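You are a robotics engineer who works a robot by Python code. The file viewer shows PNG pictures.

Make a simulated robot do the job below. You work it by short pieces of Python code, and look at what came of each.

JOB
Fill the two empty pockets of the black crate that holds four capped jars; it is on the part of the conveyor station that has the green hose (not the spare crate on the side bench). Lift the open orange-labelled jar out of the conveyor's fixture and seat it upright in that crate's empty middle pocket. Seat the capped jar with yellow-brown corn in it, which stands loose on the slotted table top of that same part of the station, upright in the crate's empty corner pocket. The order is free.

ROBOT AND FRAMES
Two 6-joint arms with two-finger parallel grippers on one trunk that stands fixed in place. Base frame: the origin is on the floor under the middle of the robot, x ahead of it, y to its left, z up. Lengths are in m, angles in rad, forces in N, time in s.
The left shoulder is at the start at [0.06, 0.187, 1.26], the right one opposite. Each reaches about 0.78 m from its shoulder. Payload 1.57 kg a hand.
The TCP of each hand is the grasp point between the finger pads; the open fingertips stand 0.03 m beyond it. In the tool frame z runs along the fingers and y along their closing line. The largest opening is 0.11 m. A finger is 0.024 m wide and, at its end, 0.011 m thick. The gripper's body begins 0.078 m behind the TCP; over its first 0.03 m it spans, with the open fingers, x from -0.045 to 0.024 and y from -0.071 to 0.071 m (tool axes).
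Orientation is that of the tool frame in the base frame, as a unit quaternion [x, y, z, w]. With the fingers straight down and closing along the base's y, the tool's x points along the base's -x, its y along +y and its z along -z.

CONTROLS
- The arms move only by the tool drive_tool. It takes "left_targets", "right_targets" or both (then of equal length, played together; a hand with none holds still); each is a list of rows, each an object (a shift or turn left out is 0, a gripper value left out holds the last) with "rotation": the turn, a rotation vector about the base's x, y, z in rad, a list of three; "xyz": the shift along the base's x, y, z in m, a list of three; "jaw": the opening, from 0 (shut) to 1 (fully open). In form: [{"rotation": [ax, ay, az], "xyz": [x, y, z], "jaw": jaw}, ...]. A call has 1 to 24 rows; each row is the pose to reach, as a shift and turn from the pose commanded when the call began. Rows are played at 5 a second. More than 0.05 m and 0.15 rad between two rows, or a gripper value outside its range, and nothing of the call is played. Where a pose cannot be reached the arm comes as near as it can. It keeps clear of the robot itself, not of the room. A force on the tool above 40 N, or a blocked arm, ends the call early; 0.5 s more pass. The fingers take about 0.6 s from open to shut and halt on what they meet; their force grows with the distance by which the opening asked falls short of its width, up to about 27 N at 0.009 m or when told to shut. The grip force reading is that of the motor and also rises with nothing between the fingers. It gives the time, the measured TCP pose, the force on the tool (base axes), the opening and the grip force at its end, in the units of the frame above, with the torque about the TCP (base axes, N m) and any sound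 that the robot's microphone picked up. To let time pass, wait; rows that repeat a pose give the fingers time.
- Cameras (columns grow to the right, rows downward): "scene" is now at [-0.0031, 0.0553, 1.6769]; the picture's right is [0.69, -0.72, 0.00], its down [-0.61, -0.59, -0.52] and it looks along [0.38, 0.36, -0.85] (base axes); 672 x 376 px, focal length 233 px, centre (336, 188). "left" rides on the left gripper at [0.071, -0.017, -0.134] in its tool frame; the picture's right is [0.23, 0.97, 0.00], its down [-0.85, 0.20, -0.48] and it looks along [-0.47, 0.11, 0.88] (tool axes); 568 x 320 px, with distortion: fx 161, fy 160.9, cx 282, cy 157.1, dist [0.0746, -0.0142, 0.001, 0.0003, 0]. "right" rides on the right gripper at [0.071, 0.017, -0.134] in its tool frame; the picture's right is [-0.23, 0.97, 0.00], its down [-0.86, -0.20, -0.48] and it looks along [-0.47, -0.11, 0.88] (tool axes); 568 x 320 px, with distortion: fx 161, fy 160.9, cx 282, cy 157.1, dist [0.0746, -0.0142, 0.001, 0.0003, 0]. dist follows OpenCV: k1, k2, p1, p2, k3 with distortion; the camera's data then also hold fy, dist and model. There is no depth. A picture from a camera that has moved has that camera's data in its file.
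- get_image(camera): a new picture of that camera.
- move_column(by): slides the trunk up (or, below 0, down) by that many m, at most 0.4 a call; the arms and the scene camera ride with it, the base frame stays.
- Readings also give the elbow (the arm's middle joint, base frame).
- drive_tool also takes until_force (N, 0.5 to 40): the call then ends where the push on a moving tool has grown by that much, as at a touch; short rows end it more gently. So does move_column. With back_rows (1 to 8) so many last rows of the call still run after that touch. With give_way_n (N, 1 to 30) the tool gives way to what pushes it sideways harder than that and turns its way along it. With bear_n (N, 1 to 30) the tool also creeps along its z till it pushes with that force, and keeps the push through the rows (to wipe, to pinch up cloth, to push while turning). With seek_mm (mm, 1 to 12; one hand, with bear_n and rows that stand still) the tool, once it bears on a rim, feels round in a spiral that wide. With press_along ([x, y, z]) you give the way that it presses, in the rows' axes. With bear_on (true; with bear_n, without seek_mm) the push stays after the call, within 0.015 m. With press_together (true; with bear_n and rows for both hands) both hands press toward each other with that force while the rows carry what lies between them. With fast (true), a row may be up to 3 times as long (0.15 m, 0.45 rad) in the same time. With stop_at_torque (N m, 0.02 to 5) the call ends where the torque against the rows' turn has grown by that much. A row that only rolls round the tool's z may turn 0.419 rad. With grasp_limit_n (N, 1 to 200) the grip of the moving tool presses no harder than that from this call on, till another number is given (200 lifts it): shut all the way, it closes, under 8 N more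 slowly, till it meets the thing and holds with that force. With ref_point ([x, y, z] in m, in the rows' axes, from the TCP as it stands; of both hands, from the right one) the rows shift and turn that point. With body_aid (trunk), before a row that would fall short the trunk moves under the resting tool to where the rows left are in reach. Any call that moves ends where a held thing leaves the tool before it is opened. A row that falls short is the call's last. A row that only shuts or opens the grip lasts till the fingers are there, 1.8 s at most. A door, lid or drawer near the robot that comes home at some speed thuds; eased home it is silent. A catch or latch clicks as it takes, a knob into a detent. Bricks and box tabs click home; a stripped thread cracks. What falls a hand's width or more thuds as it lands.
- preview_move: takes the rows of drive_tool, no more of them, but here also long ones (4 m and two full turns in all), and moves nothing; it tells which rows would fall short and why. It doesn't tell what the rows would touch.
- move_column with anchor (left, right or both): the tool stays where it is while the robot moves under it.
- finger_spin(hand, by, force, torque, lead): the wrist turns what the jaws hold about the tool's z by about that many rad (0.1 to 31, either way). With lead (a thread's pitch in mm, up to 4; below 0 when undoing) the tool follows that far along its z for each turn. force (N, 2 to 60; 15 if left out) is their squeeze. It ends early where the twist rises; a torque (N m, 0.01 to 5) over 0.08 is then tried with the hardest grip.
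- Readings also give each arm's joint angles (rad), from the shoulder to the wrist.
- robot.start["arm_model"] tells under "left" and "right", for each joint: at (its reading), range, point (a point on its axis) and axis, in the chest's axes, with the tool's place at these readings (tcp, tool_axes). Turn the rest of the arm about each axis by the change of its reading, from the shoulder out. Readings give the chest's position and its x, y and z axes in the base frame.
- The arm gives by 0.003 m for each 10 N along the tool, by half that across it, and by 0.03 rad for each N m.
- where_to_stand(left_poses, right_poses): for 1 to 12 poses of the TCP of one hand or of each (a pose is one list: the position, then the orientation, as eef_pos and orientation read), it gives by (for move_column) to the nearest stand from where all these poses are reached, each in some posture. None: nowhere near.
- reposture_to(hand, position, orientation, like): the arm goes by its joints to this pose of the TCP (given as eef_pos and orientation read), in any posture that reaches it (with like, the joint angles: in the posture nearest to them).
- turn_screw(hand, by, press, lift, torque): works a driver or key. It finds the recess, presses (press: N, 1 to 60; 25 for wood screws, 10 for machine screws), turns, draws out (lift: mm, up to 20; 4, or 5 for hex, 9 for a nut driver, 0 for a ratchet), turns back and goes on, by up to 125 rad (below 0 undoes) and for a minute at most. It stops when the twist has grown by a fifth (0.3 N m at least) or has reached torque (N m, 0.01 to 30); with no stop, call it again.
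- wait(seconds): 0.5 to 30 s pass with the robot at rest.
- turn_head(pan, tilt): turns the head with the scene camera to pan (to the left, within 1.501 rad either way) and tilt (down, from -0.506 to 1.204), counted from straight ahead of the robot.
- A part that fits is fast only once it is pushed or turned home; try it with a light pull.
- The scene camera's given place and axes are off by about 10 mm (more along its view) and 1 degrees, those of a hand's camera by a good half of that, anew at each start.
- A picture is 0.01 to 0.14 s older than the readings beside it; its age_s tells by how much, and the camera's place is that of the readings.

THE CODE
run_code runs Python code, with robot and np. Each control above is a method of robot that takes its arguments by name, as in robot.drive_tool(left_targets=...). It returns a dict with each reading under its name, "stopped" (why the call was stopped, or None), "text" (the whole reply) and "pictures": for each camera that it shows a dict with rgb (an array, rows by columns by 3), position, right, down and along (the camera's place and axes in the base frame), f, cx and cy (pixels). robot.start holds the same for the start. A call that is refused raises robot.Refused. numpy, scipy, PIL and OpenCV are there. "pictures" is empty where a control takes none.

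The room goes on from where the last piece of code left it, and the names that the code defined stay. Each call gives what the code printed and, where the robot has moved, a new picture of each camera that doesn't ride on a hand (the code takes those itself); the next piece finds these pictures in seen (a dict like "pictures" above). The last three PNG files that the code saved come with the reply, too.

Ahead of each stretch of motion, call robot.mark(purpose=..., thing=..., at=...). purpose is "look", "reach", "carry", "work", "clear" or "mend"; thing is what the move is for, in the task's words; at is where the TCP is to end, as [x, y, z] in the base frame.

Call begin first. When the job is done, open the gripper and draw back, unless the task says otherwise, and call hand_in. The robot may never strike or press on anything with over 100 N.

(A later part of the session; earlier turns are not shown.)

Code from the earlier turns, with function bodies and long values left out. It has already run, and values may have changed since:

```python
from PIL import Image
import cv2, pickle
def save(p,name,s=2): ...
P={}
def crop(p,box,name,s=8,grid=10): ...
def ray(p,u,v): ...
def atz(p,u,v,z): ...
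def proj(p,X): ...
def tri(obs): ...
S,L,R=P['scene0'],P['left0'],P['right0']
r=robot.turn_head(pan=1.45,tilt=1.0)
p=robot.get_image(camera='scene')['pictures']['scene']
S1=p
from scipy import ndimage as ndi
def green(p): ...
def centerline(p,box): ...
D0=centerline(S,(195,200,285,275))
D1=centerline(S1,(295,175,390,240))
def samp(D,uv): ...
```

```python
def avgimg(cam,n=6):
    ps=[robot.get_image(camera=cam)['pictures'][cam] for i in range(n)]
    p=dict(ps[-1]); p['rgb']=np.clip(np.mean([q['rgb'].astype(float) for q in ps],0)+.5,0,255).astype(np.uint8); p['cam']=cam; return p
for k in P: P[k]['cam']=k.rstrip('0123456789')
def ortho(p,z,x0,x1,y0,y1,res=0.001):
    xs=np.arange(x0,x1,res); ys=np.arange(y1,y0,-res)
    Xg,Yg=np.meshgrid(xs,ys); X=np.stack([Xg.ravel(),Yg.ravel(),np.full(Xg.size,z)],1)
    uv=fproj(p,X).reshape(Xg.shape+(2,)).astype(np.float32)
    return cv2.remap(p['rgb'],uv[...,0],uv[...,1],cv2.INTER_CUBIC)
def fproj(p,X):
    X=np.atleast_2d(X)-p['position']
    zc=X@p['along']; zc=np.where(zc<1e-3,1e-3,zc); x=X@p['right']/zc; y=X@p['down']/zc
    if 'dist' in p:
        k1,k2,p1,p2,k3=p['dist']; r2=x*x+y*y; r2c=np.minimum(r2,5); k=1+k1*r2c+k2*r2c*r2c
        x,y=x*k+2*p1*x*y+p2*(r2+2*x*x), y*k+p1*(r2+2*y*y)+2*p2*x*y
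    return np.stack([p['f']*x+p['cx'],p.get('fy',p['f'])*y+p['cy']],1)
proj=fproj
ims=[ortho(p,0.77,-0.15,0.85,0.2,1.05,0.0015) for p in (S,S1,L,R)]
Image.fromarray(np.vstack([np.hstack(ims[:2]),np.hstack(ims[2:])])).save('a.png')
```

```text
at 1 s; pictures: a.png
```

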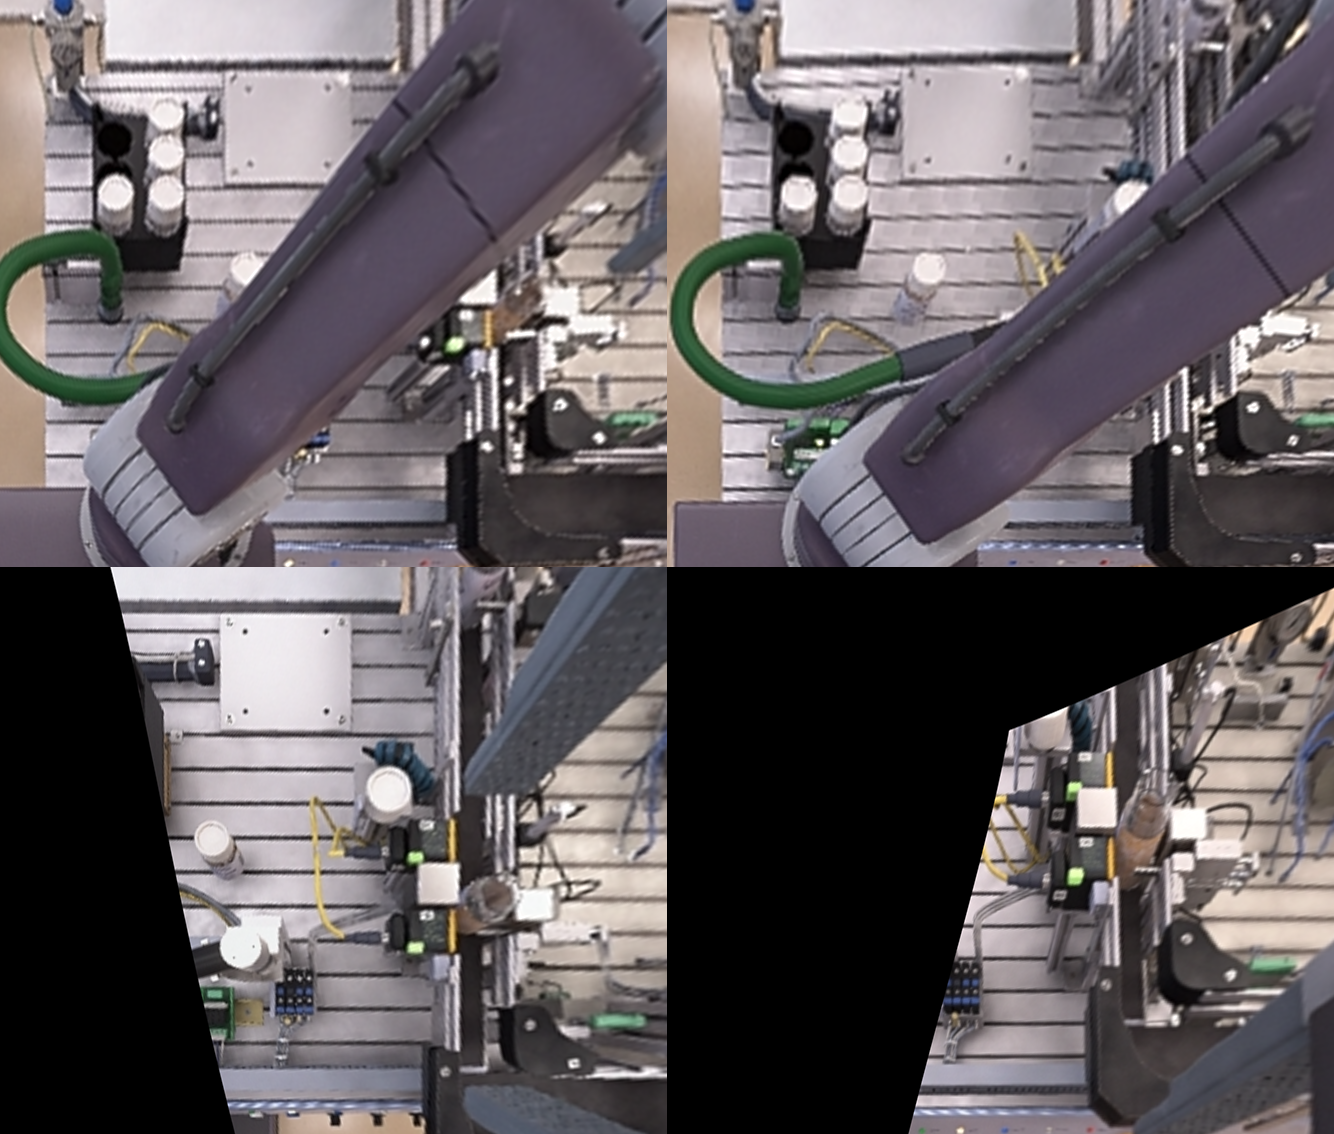

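```python
from scipy.spatial.transform import Rotation as Rot
from scipy.optimize import least_squares
CAL={c:np.zeros(6) for c in ['scene','left','right']}
def cor(p,cal=None):
    c=(cal or CAL)[p['cam']]
    M=np.stack([p['right'],p['down'],p['along']],1)
    U,_,Vt=np.linalg.svd(M);M=U@Vt
    q=dict(p); q['position']=p['position']+M@c[3:]
    M2=M@Rot.from_rotvec(c[:3]).as_matrix(); q['right'],q['down'],q['along']=M2.T
    return q
def norm_xy(p,uv):
    uv=np.atleast_2d(np.array(uv,float))
    K=np.array([[p['f'],0,p['cx']],[0,p.get('fy',p['f']),p['cy']],[0,0,1]])
    return cv2.undistortPointsIter(uv[:,None,:],K,np.array(p.get('dist',np.zeros(5)),float),None,None,(3,40,1e-9))[:,0] if hasattr(cv2,'undistortPointsIter') else cv2.undistortPoints(uv[:,None,:],K,np.array(p.get('dist',np.zeros(5)),float))[:,0]
def rays(p,uv):
    n=norm_xy(p,uv); d=n[:,:1]*p['right']+n[:,1:]*p['down']+p['along']; return d/np.linalg.norm(d,axis=1,keepdims=True)
def atzs(p,uv,z):
    d=rays(p,uv); return p['position']+d*((z-p['position'][2])/d[:,2:])
def gray(p): return cv2.cvtColor(p['rgb'],cv2.COLOR_RGB2GRAY).astype(np.float32)
def match(ka,kb,zs,mask=None,half=6,sr=7,thr=0.85,n=500):
    A,B=cor(P[ka]),cor(P[kb]); ga,gb=gray(A),gray(B)
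    ga=cv2.GaussianBlur(ga,(0,0),0.7);gb=cv2.GaussianBlur(gb,(0,0),0.7)
    pts=cv2.goodFeaturesToTrack(ga,n,0.02,5,mask=mask,blockSize=5)[:,0]
    out=[]
    g=np.arange(-half-sr,half+sr+1); GU,GV=np.meshgrid(g,g)
    for u,v in pts.astype(int):
        if u<half or v<half or u>=ga.shape[1]-half or v>=ga.shape[0]-half: continue
        T=ga[v-half:v+half+1,u-half:u+half+1]
        uv=np.stack([GU.ravel()+u,GV.ravel()+v],1); d=rays(A,uv)
        if d[:,2].max()>-0.2: continue
        best=(0,)
        for z in zs:
            X=A['position']+d*((z-A['position'][2])/d[:,2:]); w=fproj(B,X).reshape(GU.shape+(2,)).astype(np.float32)
            wc=w[sr:-sr,sr:-sr]
            if wc.min()<0 or wc[...,0].max()>gb.shape[1]-1 or wc[...,1].max()>gb.shape[0]-1: continue
            W=cv2.remap(gb,w[...,0],w[...,1],cv2.INTER_CUBIC)
            C=cv2.matchTemplate(W,T,cv2.TM_CCOEFF_NORMED); j,i=np.unravel_index(C.argmax(),C.shape)
            if C[j,i]>best[0] and 0<i<2*sr and 0<j<2*sr: best=(C[j,i],z,i,j,C)
        if best[0]>thr:
            c,z,i,j,C=best
            H=np.array([[C[j,i+1]+C[j,i-1]-2*c,(C[j+1,i+1]+C[j-1,i-1]-C[j+1,i-1]-C[j-1,i+1])/4],[0,C[j+1,i]+C[j-1,i]-2*c]]);H[1,0]=H[0,1]
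            if np.linalg.eigvalsh(-H).min()<0.04: continue
            dd=-np.linalg.solve(H,[(C[j,i+1]-C[j,i-1])/2,(C[j+1,i]-C[j-1,i])/2])
            if abs(dd).max()>1: continue
            X=atzs(A,[[u+i-sr+dd[0],v+j-sr+dd[1]]],z); out.append((u,v,*fproj(B,X)[0],c,z))
    return np.array(out)
M={}
zs=[0,0.45,0.72,0.77,0.82,0.87,0.92,0.97]
M['scene0','scene1']=match('scene0','scene1',[0,0.5,0.8,1.0,1.16],thr=0.93,n=800)
zs=np.arange(0.74,0.98,0.02)
M['left0','right0']=match('left0','right0',zs)
M['left0','scene0']=match('left0','scene0',zs,sr=9)
M['left0','scene1']=match('left0','scene1',zs,sr=9)
M['right0','scene0']=match('right0','scene0',zs,sr=9)
M['right0','scene1']=match('right0','scene1',zs,sr=9)
print({k:len(v) for k,v in M.items()})
def epi(ka,kb,m,cal=None,na=None,nb=None):
    A,B=cor(P[ka],cal),cor(P[kb],cal)
    if na is None: na,nb=norm_xy(A,m[:,:2]),norm_xy(B,m[:,2:4])
    da=na[:,:1]*A['right']+na[:,1:]*A['down']+A['along']; db=nb[:,:1]*B['right']+nb[:,1:]*B['down']+B['along']
    t=B['position']-A['position']; e=np.einsum('ij,ij->i',np.cross(da,t),db)
    ga=np.cross(t,db); gb=np.cross(da,t)
    s=np.sqrt(((ga@A['right'])**2+(ga@A['down'])**2)/A['f']**2+((gb@B['right'])**2+(gb@B['down'])**2)/B['f']**2)
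    return e/s
def tri2(ka,kb,m,cal=None):
    A,B=cor(P[ka],cal),cor(P[kb],cal); da,db=rays(A,m[:,:2]),rays(B,m[:,2:4]); t=B['position']-A['position']
    c=(da*db).sum(1); a=(da@t-c*(db@t))/(1-c*c); b=(c*(da@t)-db@t)/(1-c*c)
    return (A['position']+da*a[:,None]+B['position']+db*b[:,None])/2
TR=[[('scene0',257.4,166),('scene1',375.5,157.8),('left0',421,65)],[('scene0',276.3,152.8),('scene1',398.8,155.3),('left0',398,104)],[('scene0',262.4,141),('scene1',392.8,138.8),('left0',429.3,111)],
 [('scene0',341.3,160.4),('left0',292.7,119),('right0',462,65)],[('scene0',376,152.7),('left0',256.3,151.7),('right0',416.5,125.5)]]
EXTRA=[]
def bundle():
    cams=['scene','left','right']; sig=np.r_[[0.012]*3,0.007,0.007,0.012,[0.007]*3,0.004,0.004,0.006,[0.007]*3,0.004,0.004,0.006]
    N={k:(norm_xy(P[k[0]],m[:,:2]),norm_xy(P[k[1]],m[:,2:4])) for k,m in M.items() if len(m)}
    def f(x):
        cal={c:x[6*i:6*i+6]*sig[6*i:6*i+6] for i,c in enumerate(cams)}
        r=[epi(*k,M[k],cal,*N[k])/0.3 for k in N]
        for t in TR:
            ob=[(cor(P[k],cal),u,v) for k,u,v in t]; X,_=tri(ob)
            r.append(np.concatenate([fproj(p,X)[0]-[u,v] for p,u,v in ob])/0.4)
        for e in EXTRA: r.append(e(cal))
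        r=np.concatenate(r); r=np.sign(r)*np.sqrt(2*np.log1p(r*r/2))
        return np.r_[r,x]
    x0=np.concatenate([CAL[c] for c in cams])/sig
    s=least_squares(f,x0); cov=np.linalg.inv(s.jac.T@s.jac); sd=np.sqrt(np.diag(cov))*sig
    for i,c in enumerate(cams): CAL[c]=(s.x*sig)[6*i:6*i+6]; print(c,CAL[c],'+-',sd[6*i:6*i+6])
    for k in N: e=epi(*k,M[k]); print(k,len(e),round(np.median(abs(e)),2),end='; ')
    print()
bundle()
def T(*obs): return tri([(cor(P[k]),u,v) for k,u,v in obs])
for t in TR: print(T(*t))
```

```text
{('scene0', 'scene1'): 133, ('left0', 'right0'): 38, ('left0', 'scene0'): 40, ('left0', 'scene1'): 24, ('right0', 'scene0'): 41, ('right0', 'scene1'): 15}
scene [ 0.0104 -0.0121  0.0094  0.0032 -0.0014  0.0143] +- [0.0008 0.0021 0.0032 0.0007 0.0022 0.0032]
left [-0.0026 -0.0049 -0.0082 -0.0007 -0.0004  0.0077] +- [0.0021 0.003  0.0033 0.0027 0.0028 0.0041]
right [-0.0092  0.0139  0.0137  0.0021  0.001  -0.0098] +- [0.0026 0.004  0.0034 0.0025 0.0025 0.004 ]
('scene0', 'scene1') 133 0.09; ('left0', 'right0') 38 0.13; ('left0', 'scene0') 40 0.33; ('left0', 'scene1') 24 0.31; ('right0', 'scene0') 41 0.16; ('right0', 'scene1') 15 2.19; 
(array([0.226 , 0.8085, 0.7896]), [array([-0.1,  0.2]), array([0.2, 0. ]), array([0.3, 0. ])])
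(array([0.3414, 0.8094, 0.7887]), [array([ 0.1, -0.1]), array([-0.1,  0.1]), array([ 0.1, -0. ])])
(array([0.3405, 0.9215, 0.7907]), [array([0.1, 0.1]), array([0., 0.]), array([0.3, 0. ])])
(array([0.4313, 0.4539, 0.9473]), [array([0.1, 0.2]), array([ 0.2, -0.1]), array([0.3, 0.1])])
(array([0.5454, 0.374 , 0.9612]), [array([ 0.1, -0.1]), array([ 0.1, -0.1]), array([0., 0.])])
at 1 s; pictures: none, as the robot has not moved
```

```python
for n,a,b in [('cap1',(226.5,172.7),(350.2,149.2)),('cap2',(233,179.3),(352,157.5)),('cap3',(240.7,187),(354.3,167)),('cap4',(226,197.5),(338.7,168.5)),('corner',(216,187.3),(335.4,156.5)),('blue',(176,168),(317,125))]:
    print(n,T(('scene0',*a),('scene1',*b)))
print('corn cap',T(('scene1',383.3,184),('left0',373.8,29.5)))
print('other cap',T(('scene1',438,160.5),('left0',356,121.5)))
print('white sq',T(('left0',313.5,132.5),('right0',499,67)))
print('white sq2',T(('left0',296.3,161),('right0',474.5,114),('scene0',353,137)))
print('jar mouth',T(('left0',302.5,150),('right0',501,94)))
print('post',T(('left0',317,33),('scene1',416,198)))
print('yellow',T(('left0',366,90),('scene1',407.5,172.5)))
Sc,S1c=cor(S),cor(S1)
for uv in [(339.7,193),(339,186),(334,183),(326,184),(318,187),(310,192.5),(305,200),(304.5,207),(307,214),(313,221),(322,226),(335,228.5),(350,226)]:
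    zs=np.arange(0.74,1.15,0.002)
    X=np.array([atz(S1c,*uv,z) for z in zs]); d=samp(D0,proj(Sc,X)); i=d.argmax()
    print(uv,round(samp(D1,np.array([uv]))[0],1),X[i],round(d[i],1), np.round((zs[d>d[i]-0.4].min(),zs[d>d[i]-0.4].max()),3))
La=avgimg('left',8);Ra=avgimg('right',8);Sa=avgimg('scene',8)
crop(Ra,(435,60,535,135),'a.png',12,5)
crop(Sa,(460,160,560,240),'b.png',12,5)
crop(La,(335,10,395,60),'c.png',16,5)
```

```text
cap1 (array([0.0937, 0.7941, 0.885 ]), [array([-0.1, -0.2]), array([-0.1,  0.2])])
cap2 (array([0.0935, 0.7427, 0.8878]), [array([-0.1, -0.2]), array([-0.1,  0.2])])
cap3 (array([0.0939, 0.6866, 0.8906]), [array([-0.1, -0.3]), array([-0.1,  0.3])])
cap4 (array([0.0271, 0.683 , 0.8961]), [array([-0.1, -0.4]), array([-0.1,  0.4])])
corner (array([0.0254, 0.7857, 0.8571]), [array([0., 0.]), array([ 0., -0.])])
blue (array([-0.0418,  0.9844,  0.8749]), [array([-0. , -0.1]), array([-0. ,  0.1])])
corn cap (array([0.1991, 0.5937, 0.8792]), [array([0.1, 0.2]), array([ 0.4, -0.1])])
other cap (array([0.3922, 0.6011, 0.9874]), [array([0.1, 0.1]), array([ 0.2, -0. ])])
white sq (array([0.452 , 0.5179, 0.9576]), [array([-0. ,  0.1]), array([ 0. , -0.1])])
white sq2 (array([0.5468, 0.4959, 0.9628]), [array([ 0.2, -0.2]), array([-0.3, -0.2]), array([ 0.2, -0.2])])
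jar mouth (array([0.4938, 0.4944, 0.9991]), [array([-0.1,  0.6]), array([-0.1, -0.8])])
post (array([0.2552, 0.4483, 0.9999]), [array([-0.3,  0.1]), array([-0.1, -0.1])])
yellow (array([0.3228, 0.6522, 0.8574]), [array([ 0.4, -0.1]), array([0.1, 0.2])])
(339.7, 193) 2.9 [0.0218 0.6093 0.824 ] 3.3 [0.794 0.85 ]
(339, 186) 2.4 [0.0233 0.644  0.826 ] 3.5 [0.788 0.862]
(334, 183) 2.9 [-0.0014  0.601   0.916 ] 3.7 [0.824 0.952]
(326, 184) 2.5 [-0.0325  0.6168  0.892 ] 3.6 [0.852 0.934]
(318, 187) 3.1 [-0.064   0.5665  0.952 ] 4.0 [0.924 0.982]
(310, 192.5) 3.2 [-0.0919  0.5208  0.992 ] 4.4 [0.974 1.008]
(305, 200) 3.4 [-0.1116  0.5006  0.98  ] 4.9 [0.966 0.996]
(304.5, 207) 3.6 [-0.114   0.4702  0.986 ] 4.8 [0.968 1.   ]
(307, 214) 3.7 [-0.1064  0.439   0.994 ] 4.7 [0.968 1.016]
(313, 221) 3.5 [-0.0938  0.4475  0.92  ] 4.4 [0.842 1.   ]
(322, 226) 3.5 [-0.0606  0.365   1.052 ] 3.9 [0.79  1.148]
(335, 228.5) 3.9 [-0.023   0.3767  0.996 ] 4.3 [0.958 1.03 ]
(350, 226) 2.9 [0.0308 0.4068 0.932 ] 4.0 [0.91  0.964]
at 1 s; pictures: a.png, b.png, c.png
```

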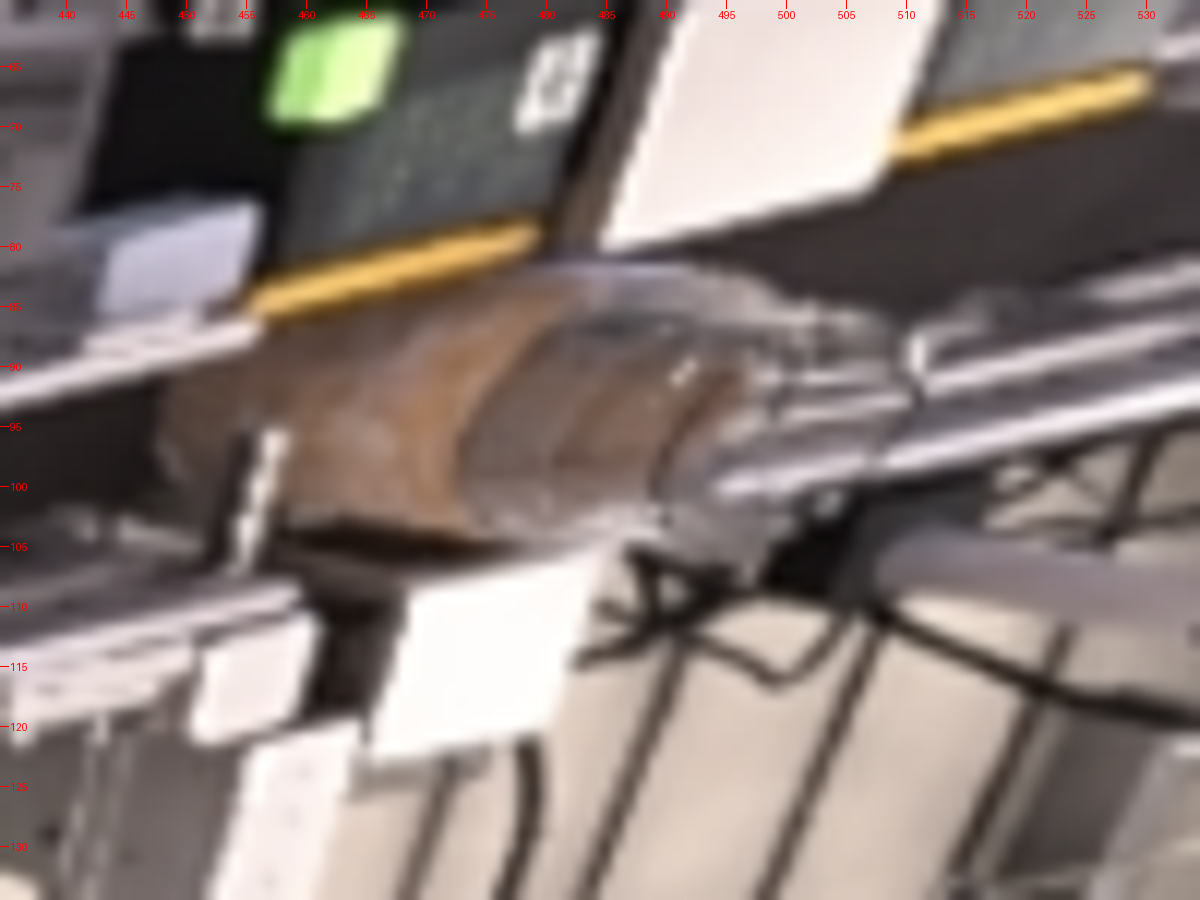

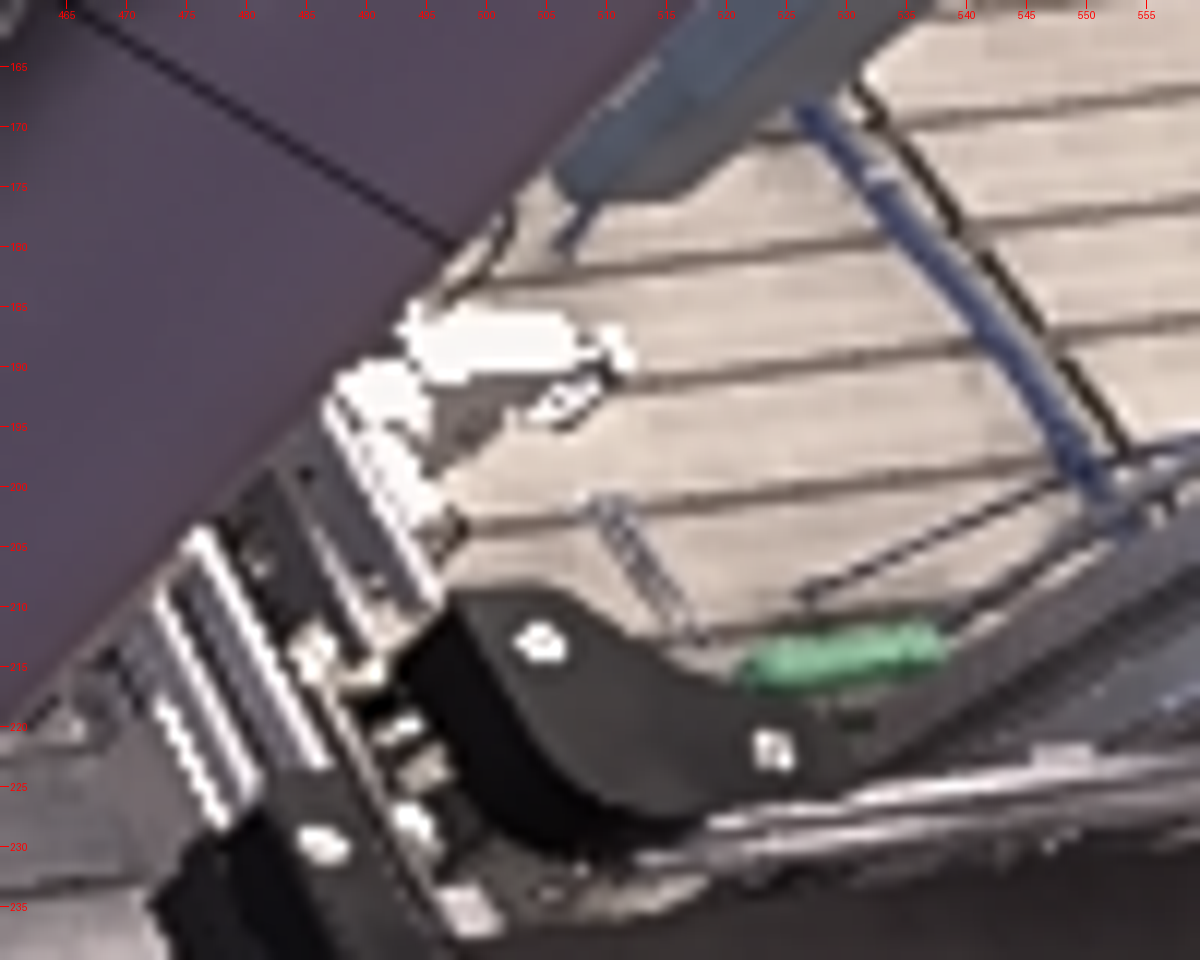

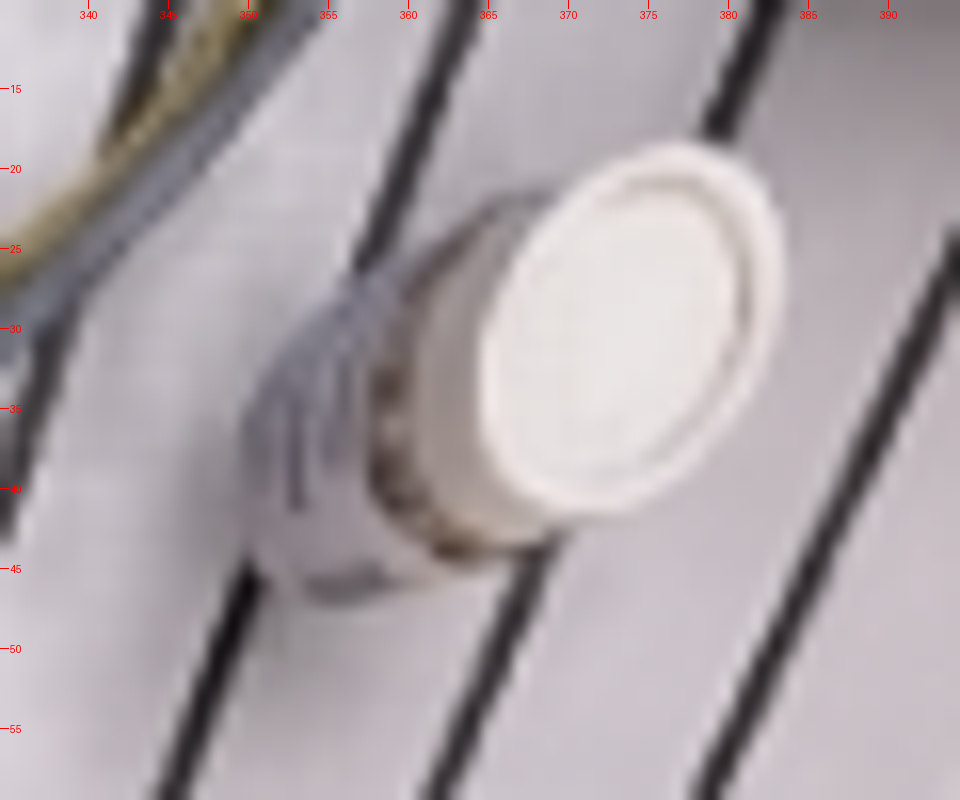

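```python
R0=Rot.from_matrix(np.diag([-1.,1,-1]))
def ori(a,t): return Rot.from_euler('z',a,degrees=True)*Rot.from_euler('y',-t,degrees=True)*R0
def pose(p,a,t): return [float(x) for x in list(p)+list(ori(a,t).as_quat())]
for name,ps in [('open',[pose([.494,.494,.99],0,15),pose([.494,.494,1.14],0,15)]),('mid15',[pose([.027,.75,.87],90,15),pose([.027,.75,1.05],90,15)]),('mid12',[pose([.027,.75,.87],90,12)]),
   ('corner30',[pose([.027,.80,.87],90,30),pose([.027,.80,1.05],90,30)]),('corner27',[pose([.027,.80,.87],90,27)]),('corner25',[pose([.027,.80,.87],90,25)]),('corn',[pose([.199,.594,.87],45,30),pose([.199,.594,1.05],45,30)])]:
    print(name,robot.where_to_stand(left_poses=ps)['text'])
def state():
    r=robot.get_image(camera='left'); return r
r=state(); print(r.keys())
ST={'p':np.array(robot.start['left_eef_pos']),'R':Rot.from_quat(robot.start['left_orientation']),'jaw':1.0}
def upd(r):
    ST['p']=np.array(r['left_eef_pos']);ST['R']=Rot.from_quat(r['left_orientation'])
    print({k:r[k] for k in r if k.startswith('left') or k in('stopped','t','chest position') or 'sound' in k})
def smooth(n): 
    s=np.arange(1,n+1)/n; return (1-np.cos(np.pi*s))/2
def rows_to(p,R,n,jaw=None,ease=True):
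    dp=np.array(p)-ST['p']; dr=(R*ST['R'].inv()).as_rotvec() if R is not None else np.zeros(3)
    rows=[]
    for s in (smooth(n) if ease else np.arange(1,n+1)/n):
        row={'xyz':(dp*s).tolist(),'rotation':(dr*s).tolist()}
        if jaw is not None: row['jaw']=float(jaw)
        rows.append(row)
    return rows
rows=rows_to([0.482,0.494,1.075],ori(0,15),10,0.7)
print(robot.preview_move(left_targets=rows)['text'])
def circ(c,r,n=60):
    a=np.linspace(0,2*np.pi,n); return np.array(c)+r*np.stack([np.cos(a),np.sin(a),0*a],1)
def overlay(p,box,name,curves,s=10,grid=10,gamma=1):
    from PIL import ImageDraw
    q=dict(p); q['rgb']=(255*(p['rgb']/255.)**gamma).astype(np.uint8)
    crop(q,box,name,s,grid); im=Image.open(name); d=ImageDraw.Draw(im); pc=cor(p)
    cols=[(255,0,0),(0,255,0),(0,128,255),(255,0,255),(255,255,0),(0,255,255)]
    for i,c in enumerate(curves):
        uv=(fproj(pc,c)-box[:2]+.5)*s; d.line([tuple(x) for x in uv],fill=cols[i%6])
    im.save(name)
overlay(La,(335,10,395,60),'c.png',[circ([.1985,.5925,.879],.0245),circ([.1985,.5925,.787],.0245),circ([.1985,.5925,.860],.0245)],16,5)
cs=[circ([.494,.4945,.999],.021),circ([.494,.4945,.978],.0245),circ([.494,.4945,.909],.0245)]
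overlay(Ra,(435,60,535,135),'a.png',cs,10,5)
overlay(La,(275,115,335,175),'b.png',cs,14,5)
```

```text
open by: 0.0
mid15 by: None
mid12 by: None
corner30 by: -0.1
corner27 by: -0.2
corner25 by: -0.2
corn by: 0.0
dict_keys(['stopped', 'text', 'taken', 'pictures'])
every row is in reach
at 1 s; pictures: scene, c.png, a.png, b.png
```

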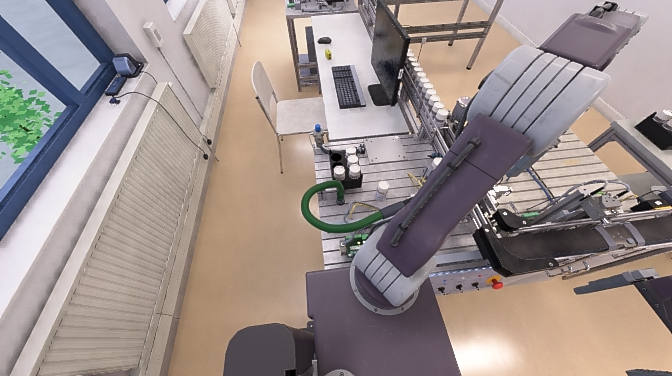

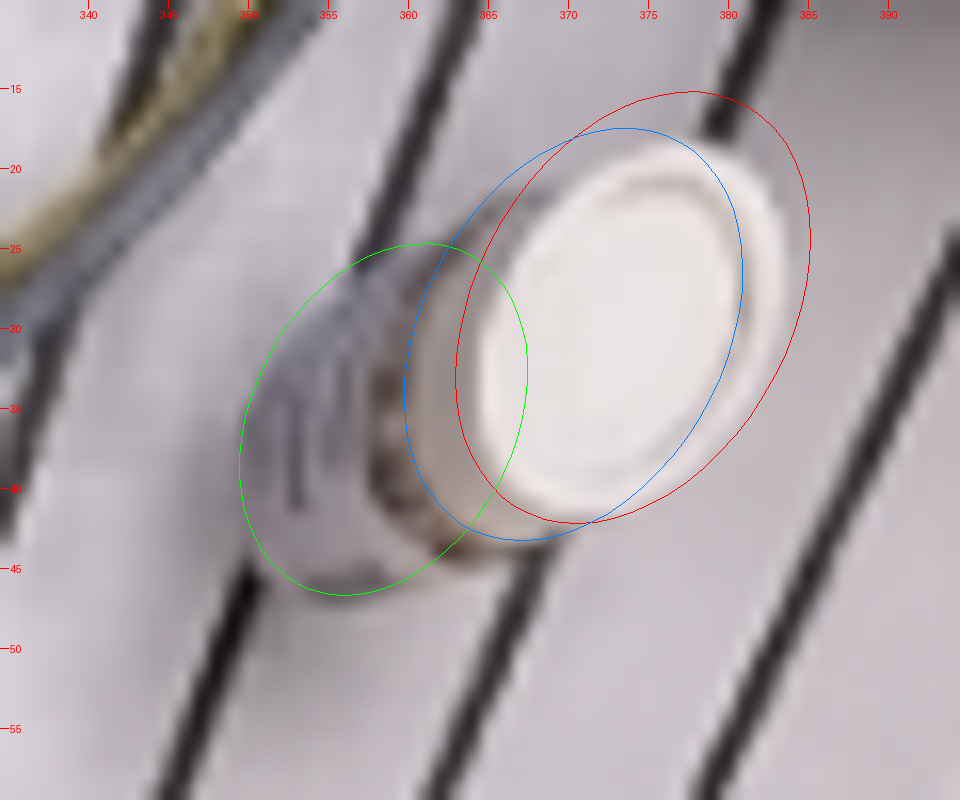

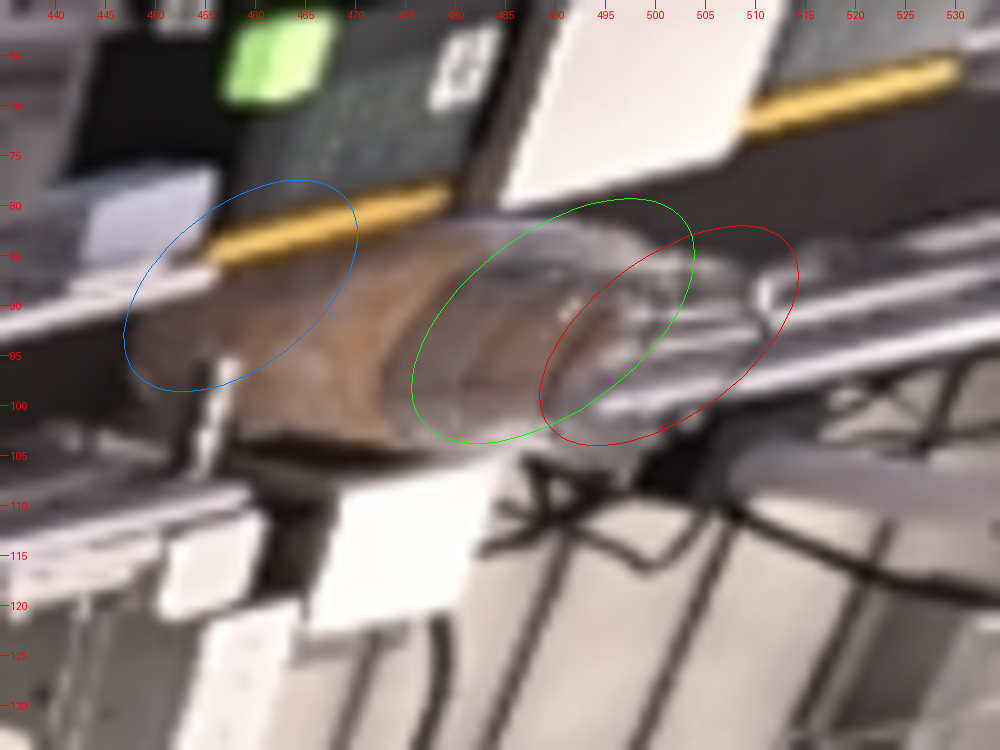

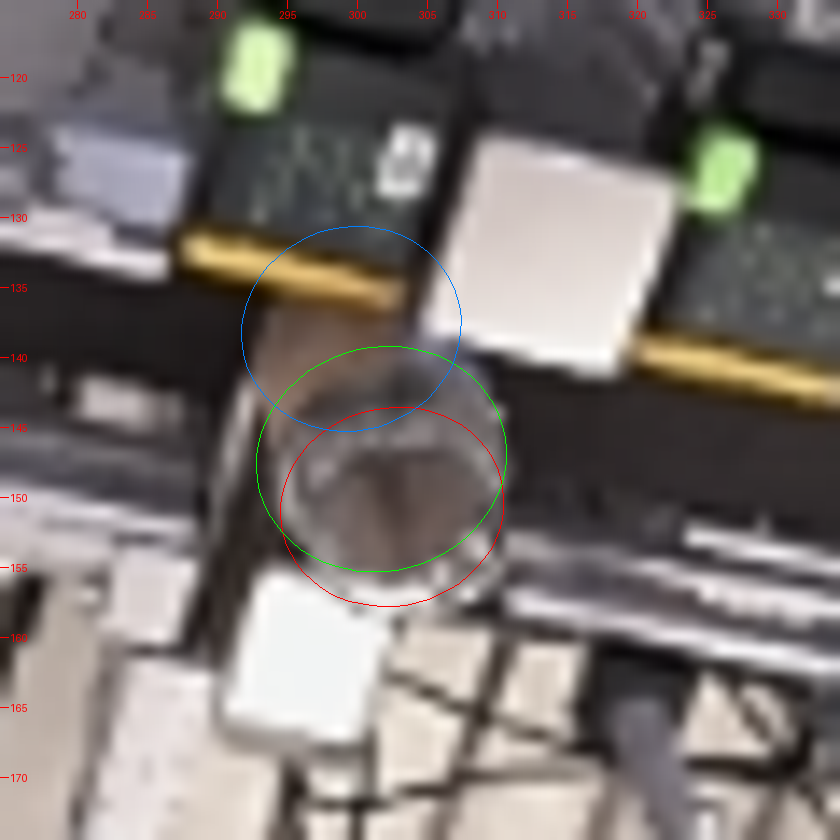

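```python
AM=robot.start['arm_model']['left']
def fk(q,chest=np.array([0.0019,0.0018,1.2592])):
    Rm=np.eye(3);t=np.zeros(3);pts=[]
    for i in range(7):
        p=np.array(AM['point'][i]);a=np.array(AM['axis'][i]); pts.append(Rm@p+t)
        if i==2: continue
        Ri=Rot.from_rotvec(a/np.linalg.norm(a)*(q[i]-AM['at'][i])).as_matrix()
        t=t+Rm@(p-Ri@p);Rm=Rm@Ri
    C=np.array(robot.start['chest axes']).T
    return C@(Rm@AM['tcp']+t)+chest,C@Rm@np.array(AM['tool_axes']).T,np.array(pts)@C.T+chest
def ik(p,R,dz=0,q0=None):
    ch=np.array([0.0019,0.0018,1.2592+dz])
    def f(x):
        q=np.r_[x[:2],0,x[2:]];a,b,_=fk(q,ch); return np.r_[a-p,0.3*(Rot.from_matrix(b)*R.inv()).as_rotvec()]
    s=least_squares(f,q0 or [1.2,0.8,1.0,0,1.0,0]); q=np.r_[s.x[:2],0,s.x[2:]]; pts=fk(q,ch)[2]
    return q,round(np.linalg.norm(s.fun),4),round(np.linalg.norm(pts[5]-pts[1]),3)
for q4 in [0.035,.2,.35,.5,.7,.9]:
    pts=fk([0,0,0,q4,0,0,0])[2];print(q4,np.linalg.norm(pts[5]-pts[1]))
for y,ts in [(.75,(15,20,25)),(.80,(25,30,35,40))]:
  for t in ts:
    rows=[rows_to([.25,.6,1.15],ori(45,t),1)[0],rows_to([.027,y,1.0],ori(90,t),1)[0],rows_to([.027,y,.87],ori(90,t),1)[0]]
    print(y,t,ik([.027,y,.87],ori(90,t)),robot.preview_move(left_targets=rows)['text'],robot.where_to_stand(left_poses=[pose([.027,y,.87],90,t),pose([.027,y,1.0],90,t)])['text'])
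```

```text
0.035 0.5380582394095206
0.2 0.5409648587581061
0.35 0.5404267226617141
0.5 0.5368622411810009
0.7 0.5274394818013889
0.9 0.5127699507826128
0.75 15 (array([ 1.6378,  1.5181,  0.    ,  0.7536,  0.0305,  0.609 , -0.0897]), np.float64(0.0), np.float64(0.524)) every row is in reach by: -0.1
0.75 20 (array([ 1.6406,  1.4429,  0.    ,  0.9664,  0.0639,  0.3849, -0.1247]), np.float64(0.0), np.float64(0.507)) every row is in reach by: -0.1
0.75 25 (array([ 1.6436,  1.4012,  0.    ,  1.1177,  0.1639,  0.19  , -0.2269]), np.float64(0.0), np.float64(0.491)) every row is in reach by: -0.1
0.8 25 (array([ 1.6365,  1.6757,  0.    ,  0.4595,  0.0515,  0.5716, -0.1028]), np.float64(0.0), np.float64(0.538)) every row is in reach by: None
0.8 30 (array([ 1.639 ,  1.5645,  0.    ,  0.7596,  0.117 ,  0.2969, -0.171 ]), np.float64(0.0), np.float64(0.524)) every row is in reach by: -0.1
0.8 35 (array([ 1.6416,  1.5227,  0.    ,  0.9201,  0.4285,  0.098 , -0.4846]), np.float64(0.0), np.float64(0.511)) every row is in reach by: -0.1
0.8 40 (array([ 1.644 ,  1.5086,  0.    ,  1.0289, -0.4721, -0.1038,  0.4139]), np.float64(0.0), np.float64(0.501)) every row is in reach by: -0.1
at 1 s; pictures: scene
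```

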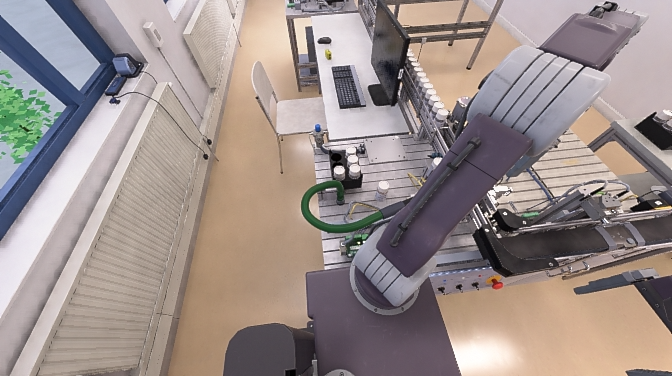

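```python
robot.mark(purpose='reach',thing='open orange-labelled jar',at=[0.495,0.494,0.998])
r=robot.move_column(by=-0.1); upd(r)
P['left1']=avgimg('left',3);P['right1']=avgimg('right',3);P['scene2']=avgimg('scene',3)
rows=rows_to([0.482,0.494,1.062],ori(0,16),7,0.72)
print(robot.preview_move(left_targets=rows)['text'])
r=robot.drive_tool(left_targets=rows); upd(r)
P['left2']=avgimg('left',4);P['right2']=avgimg('right',3);P['scene3']=avgimg('scene',3)
save(P['left2'],'a.png');save(P['right2'],'b.png');crop(P['left2'],(220,40,380,170),'c.png',7)
```

```text
{'stopped': None, 't': 3.2, 'left_eef_pos': [0.3907, 0.4169, 1.1561], 'left_orientation': [0.0, 1.0, -0.001, 0.0], 'left_force': [0.2, -0.2, -0.6], 'left_ft_torque': [0.02, -0.02, -0.01], 'left_width': 0.1098, 'left_grasp_force': 0.1, 'left_joint angles': [0.607, 0.421, 0.0, 1.309, 0.0, 1.41, -0.607], 'left_elbow': [0.1821, 0.2681, 1.4066], 'chest position': [0.0015, 0.0012, 1.1592]}
every row is in reach
{'stopped': None, 't': 5.8, 'left_eef_pos': [0.4805, 0.492, 1.0607], 'left_orientation': [-0.002, 0.99, 0.0, 0.139], 'left_force': [-0.4, 0.6, 0.1], 'left_ft_torque': [0.03, -0.01, 0.0], 'left_width': 0.0788, 'left_grasp_force': 0.0, 'left_joint angles': [0.71, 0.733, 0.0, 1.178, 0.209, 1.025, -0.798], 'left_elbow': [0.2264, 0.3293, 1.35], "left joints allow a turn about the tool's z of": [2.094, -3.665], 'chest position': [0.0019, 0.0015, 1.1592]}
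at 6 s; pictures: scene, a.png, b.png, c.png
```

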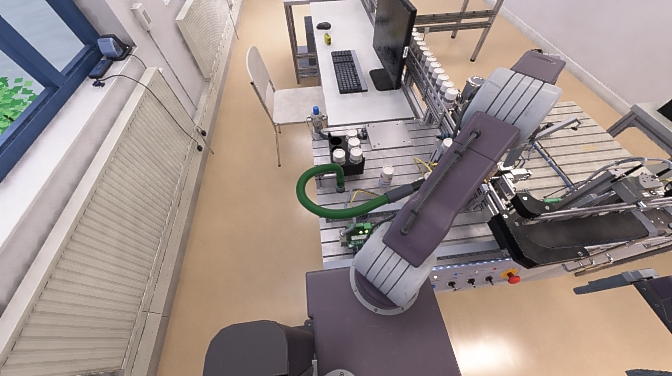

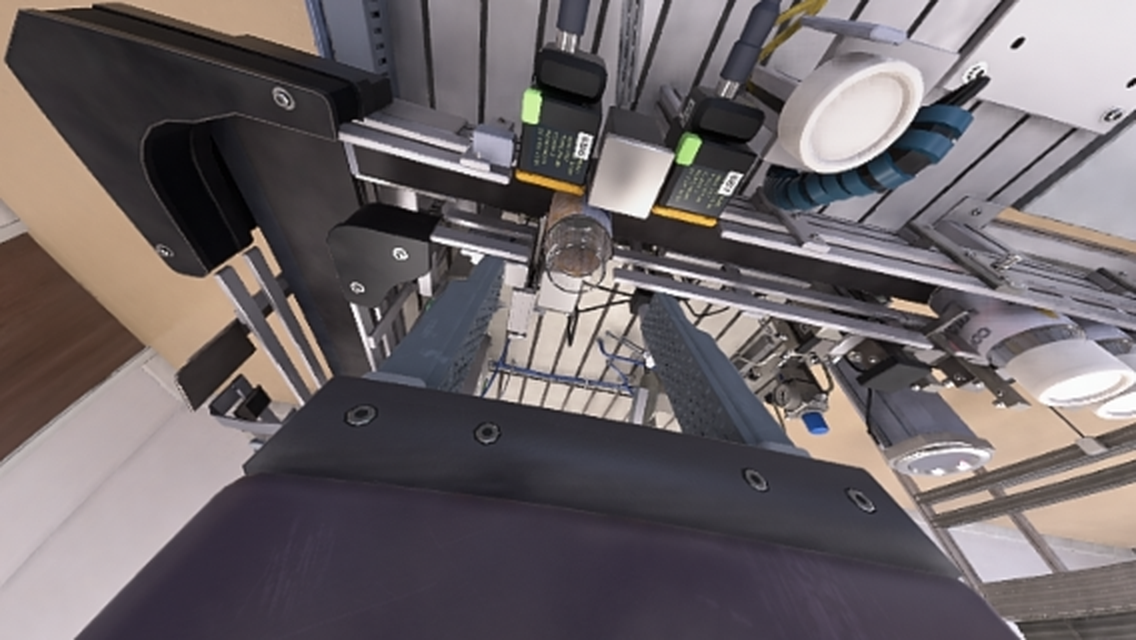

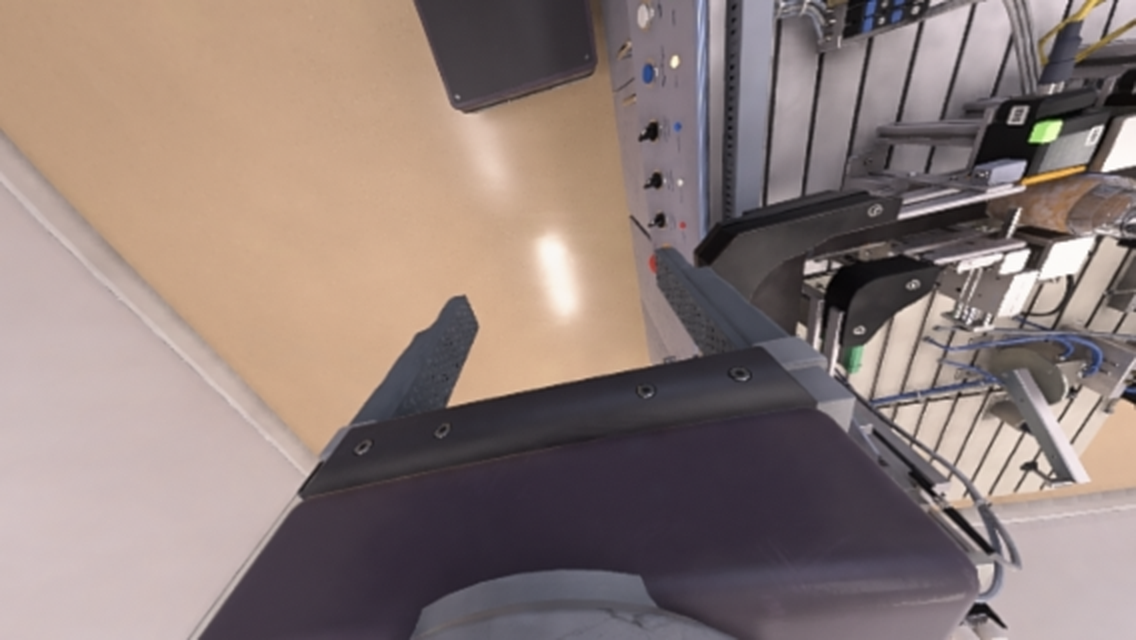

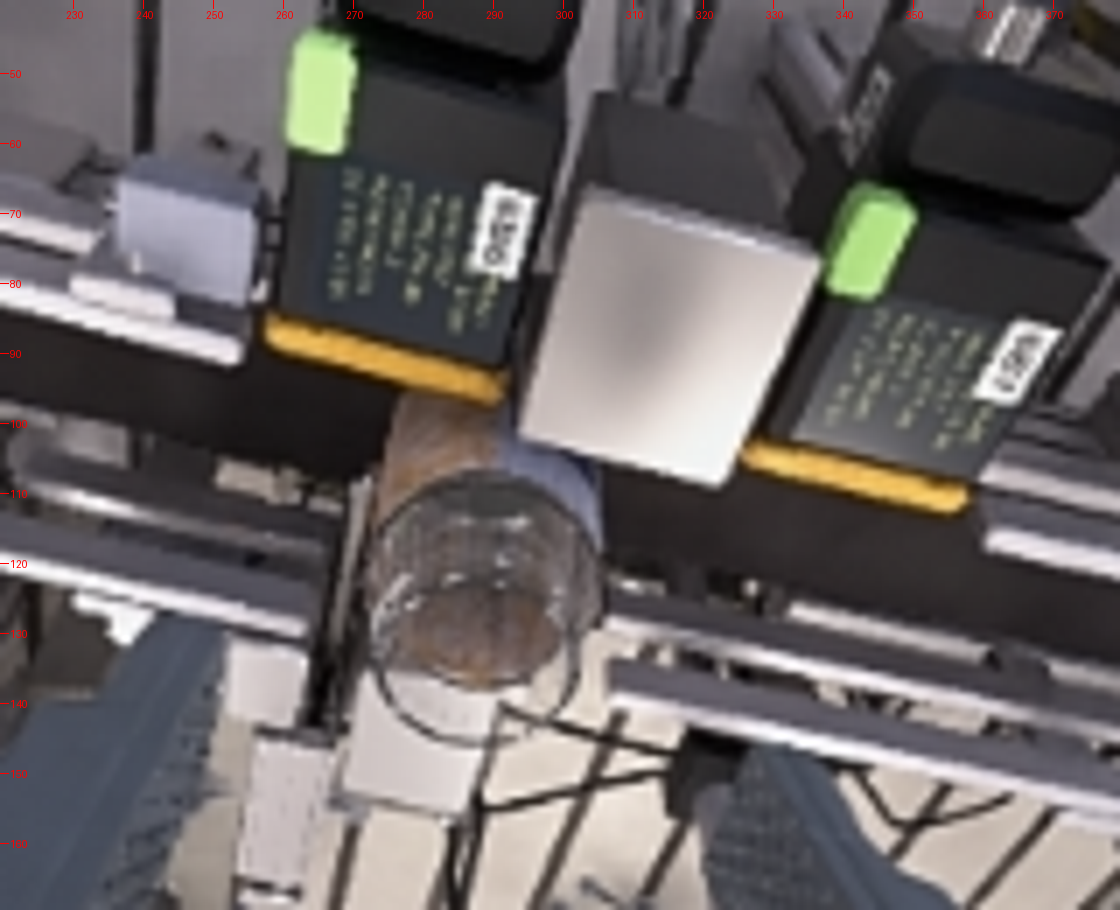

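```python
def gmask(cam):
    m=np.full((320,568),255,np.uint8)
    if cam=='left': cv2.fillPoly(m,[np.array([(20,320),(95,205),(215,118),(256,118),(256,180),(310,190),(312,140),(360,140),(450,230),(560,320)])],0)
    else: cv2.fillPoly(m,[np.array([(90,320),(160,205),(220,140),(248,140),(240,190),(330,170),(320,118),(350,118),(440,195),(500,290),(480,320)])],0)
    return m
zs=np.arange(0.76,1.0,0.02)
for a,b in [('left0','left1'),('left1','left2'),('left0','left2'),('right0','left2'),('right1','left1'),('right0','right1'),('right0','left1'),('left0','scene2'),('left0','scene3'),('right1','scene3'),('left0','scene0'),('left0','scene1'),('right0','scene1')]:
    M[a,b]=match(a,b,zs,mask=gmask(P[a]['cam']),sr=4,thr=0.88)
m=np.zeros((376,672),np.uint8);m[:265,150:]=255
M['scene1','scene2']=match('scene1','scene2',[0,0.45,0.8,0.9,1.0],mask=m,sr=4,thr=0.93,n=800)
bundle()
crop(P['left2'],(260,90,320,155),'a.png',16,5);crop(P['left1'],(280,130,345,200),'b.png',14,5)
crop(P['scene3'],(290,120,410,230),'c.png',10,5)
```

```text
scene [ 0.0098 -0.01    0.0124  0.0036 -0.0047  0.0077] +- [0.0007 0.0013 0.002  0.0006 0.0015 0.0015]
left [ 0.001  -0.006  -0.0019 -0.0057  0.0028  0.0018] +- [0.001  0.0011 0.0018 0.0021 0.0016 0.0009]
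right [-0.0132  0.0072  0.0175  0.003   0.0005 -0.019 ] +- [0.001  0.002  0.002  0.0018 0.0016 0.0015]
('scene0', 'scene1') 133 0.09; ('left0', 'right0') 38 0.23; ('left0', 'scene0') 14 0.12; ('left0', 'scene1') 8 0.08; ('right0', 'scene0') 41 0.15; ('right0', 'scene1') 11 0.81; ('left0', 'left1') 112 0.16; ('left1', 'left2') 27 0.26; ('left0', 'left2') 26 0.16; ('right0', 'left2') 17 0.16; ('right1', 'left1') 8 0.27; ('right0', 'right1') 97 0.13; ('right0', 'left1') 24 0.24; ('left0', 'scene2') 5 0.38; ('left0', 'scene3') 6 0.25; ('right1', 'scene3') 16 0.2; ('scene1', 'scene2') 135 0.07;
at 6 s; pictures: a.png, b.png, c.png
```

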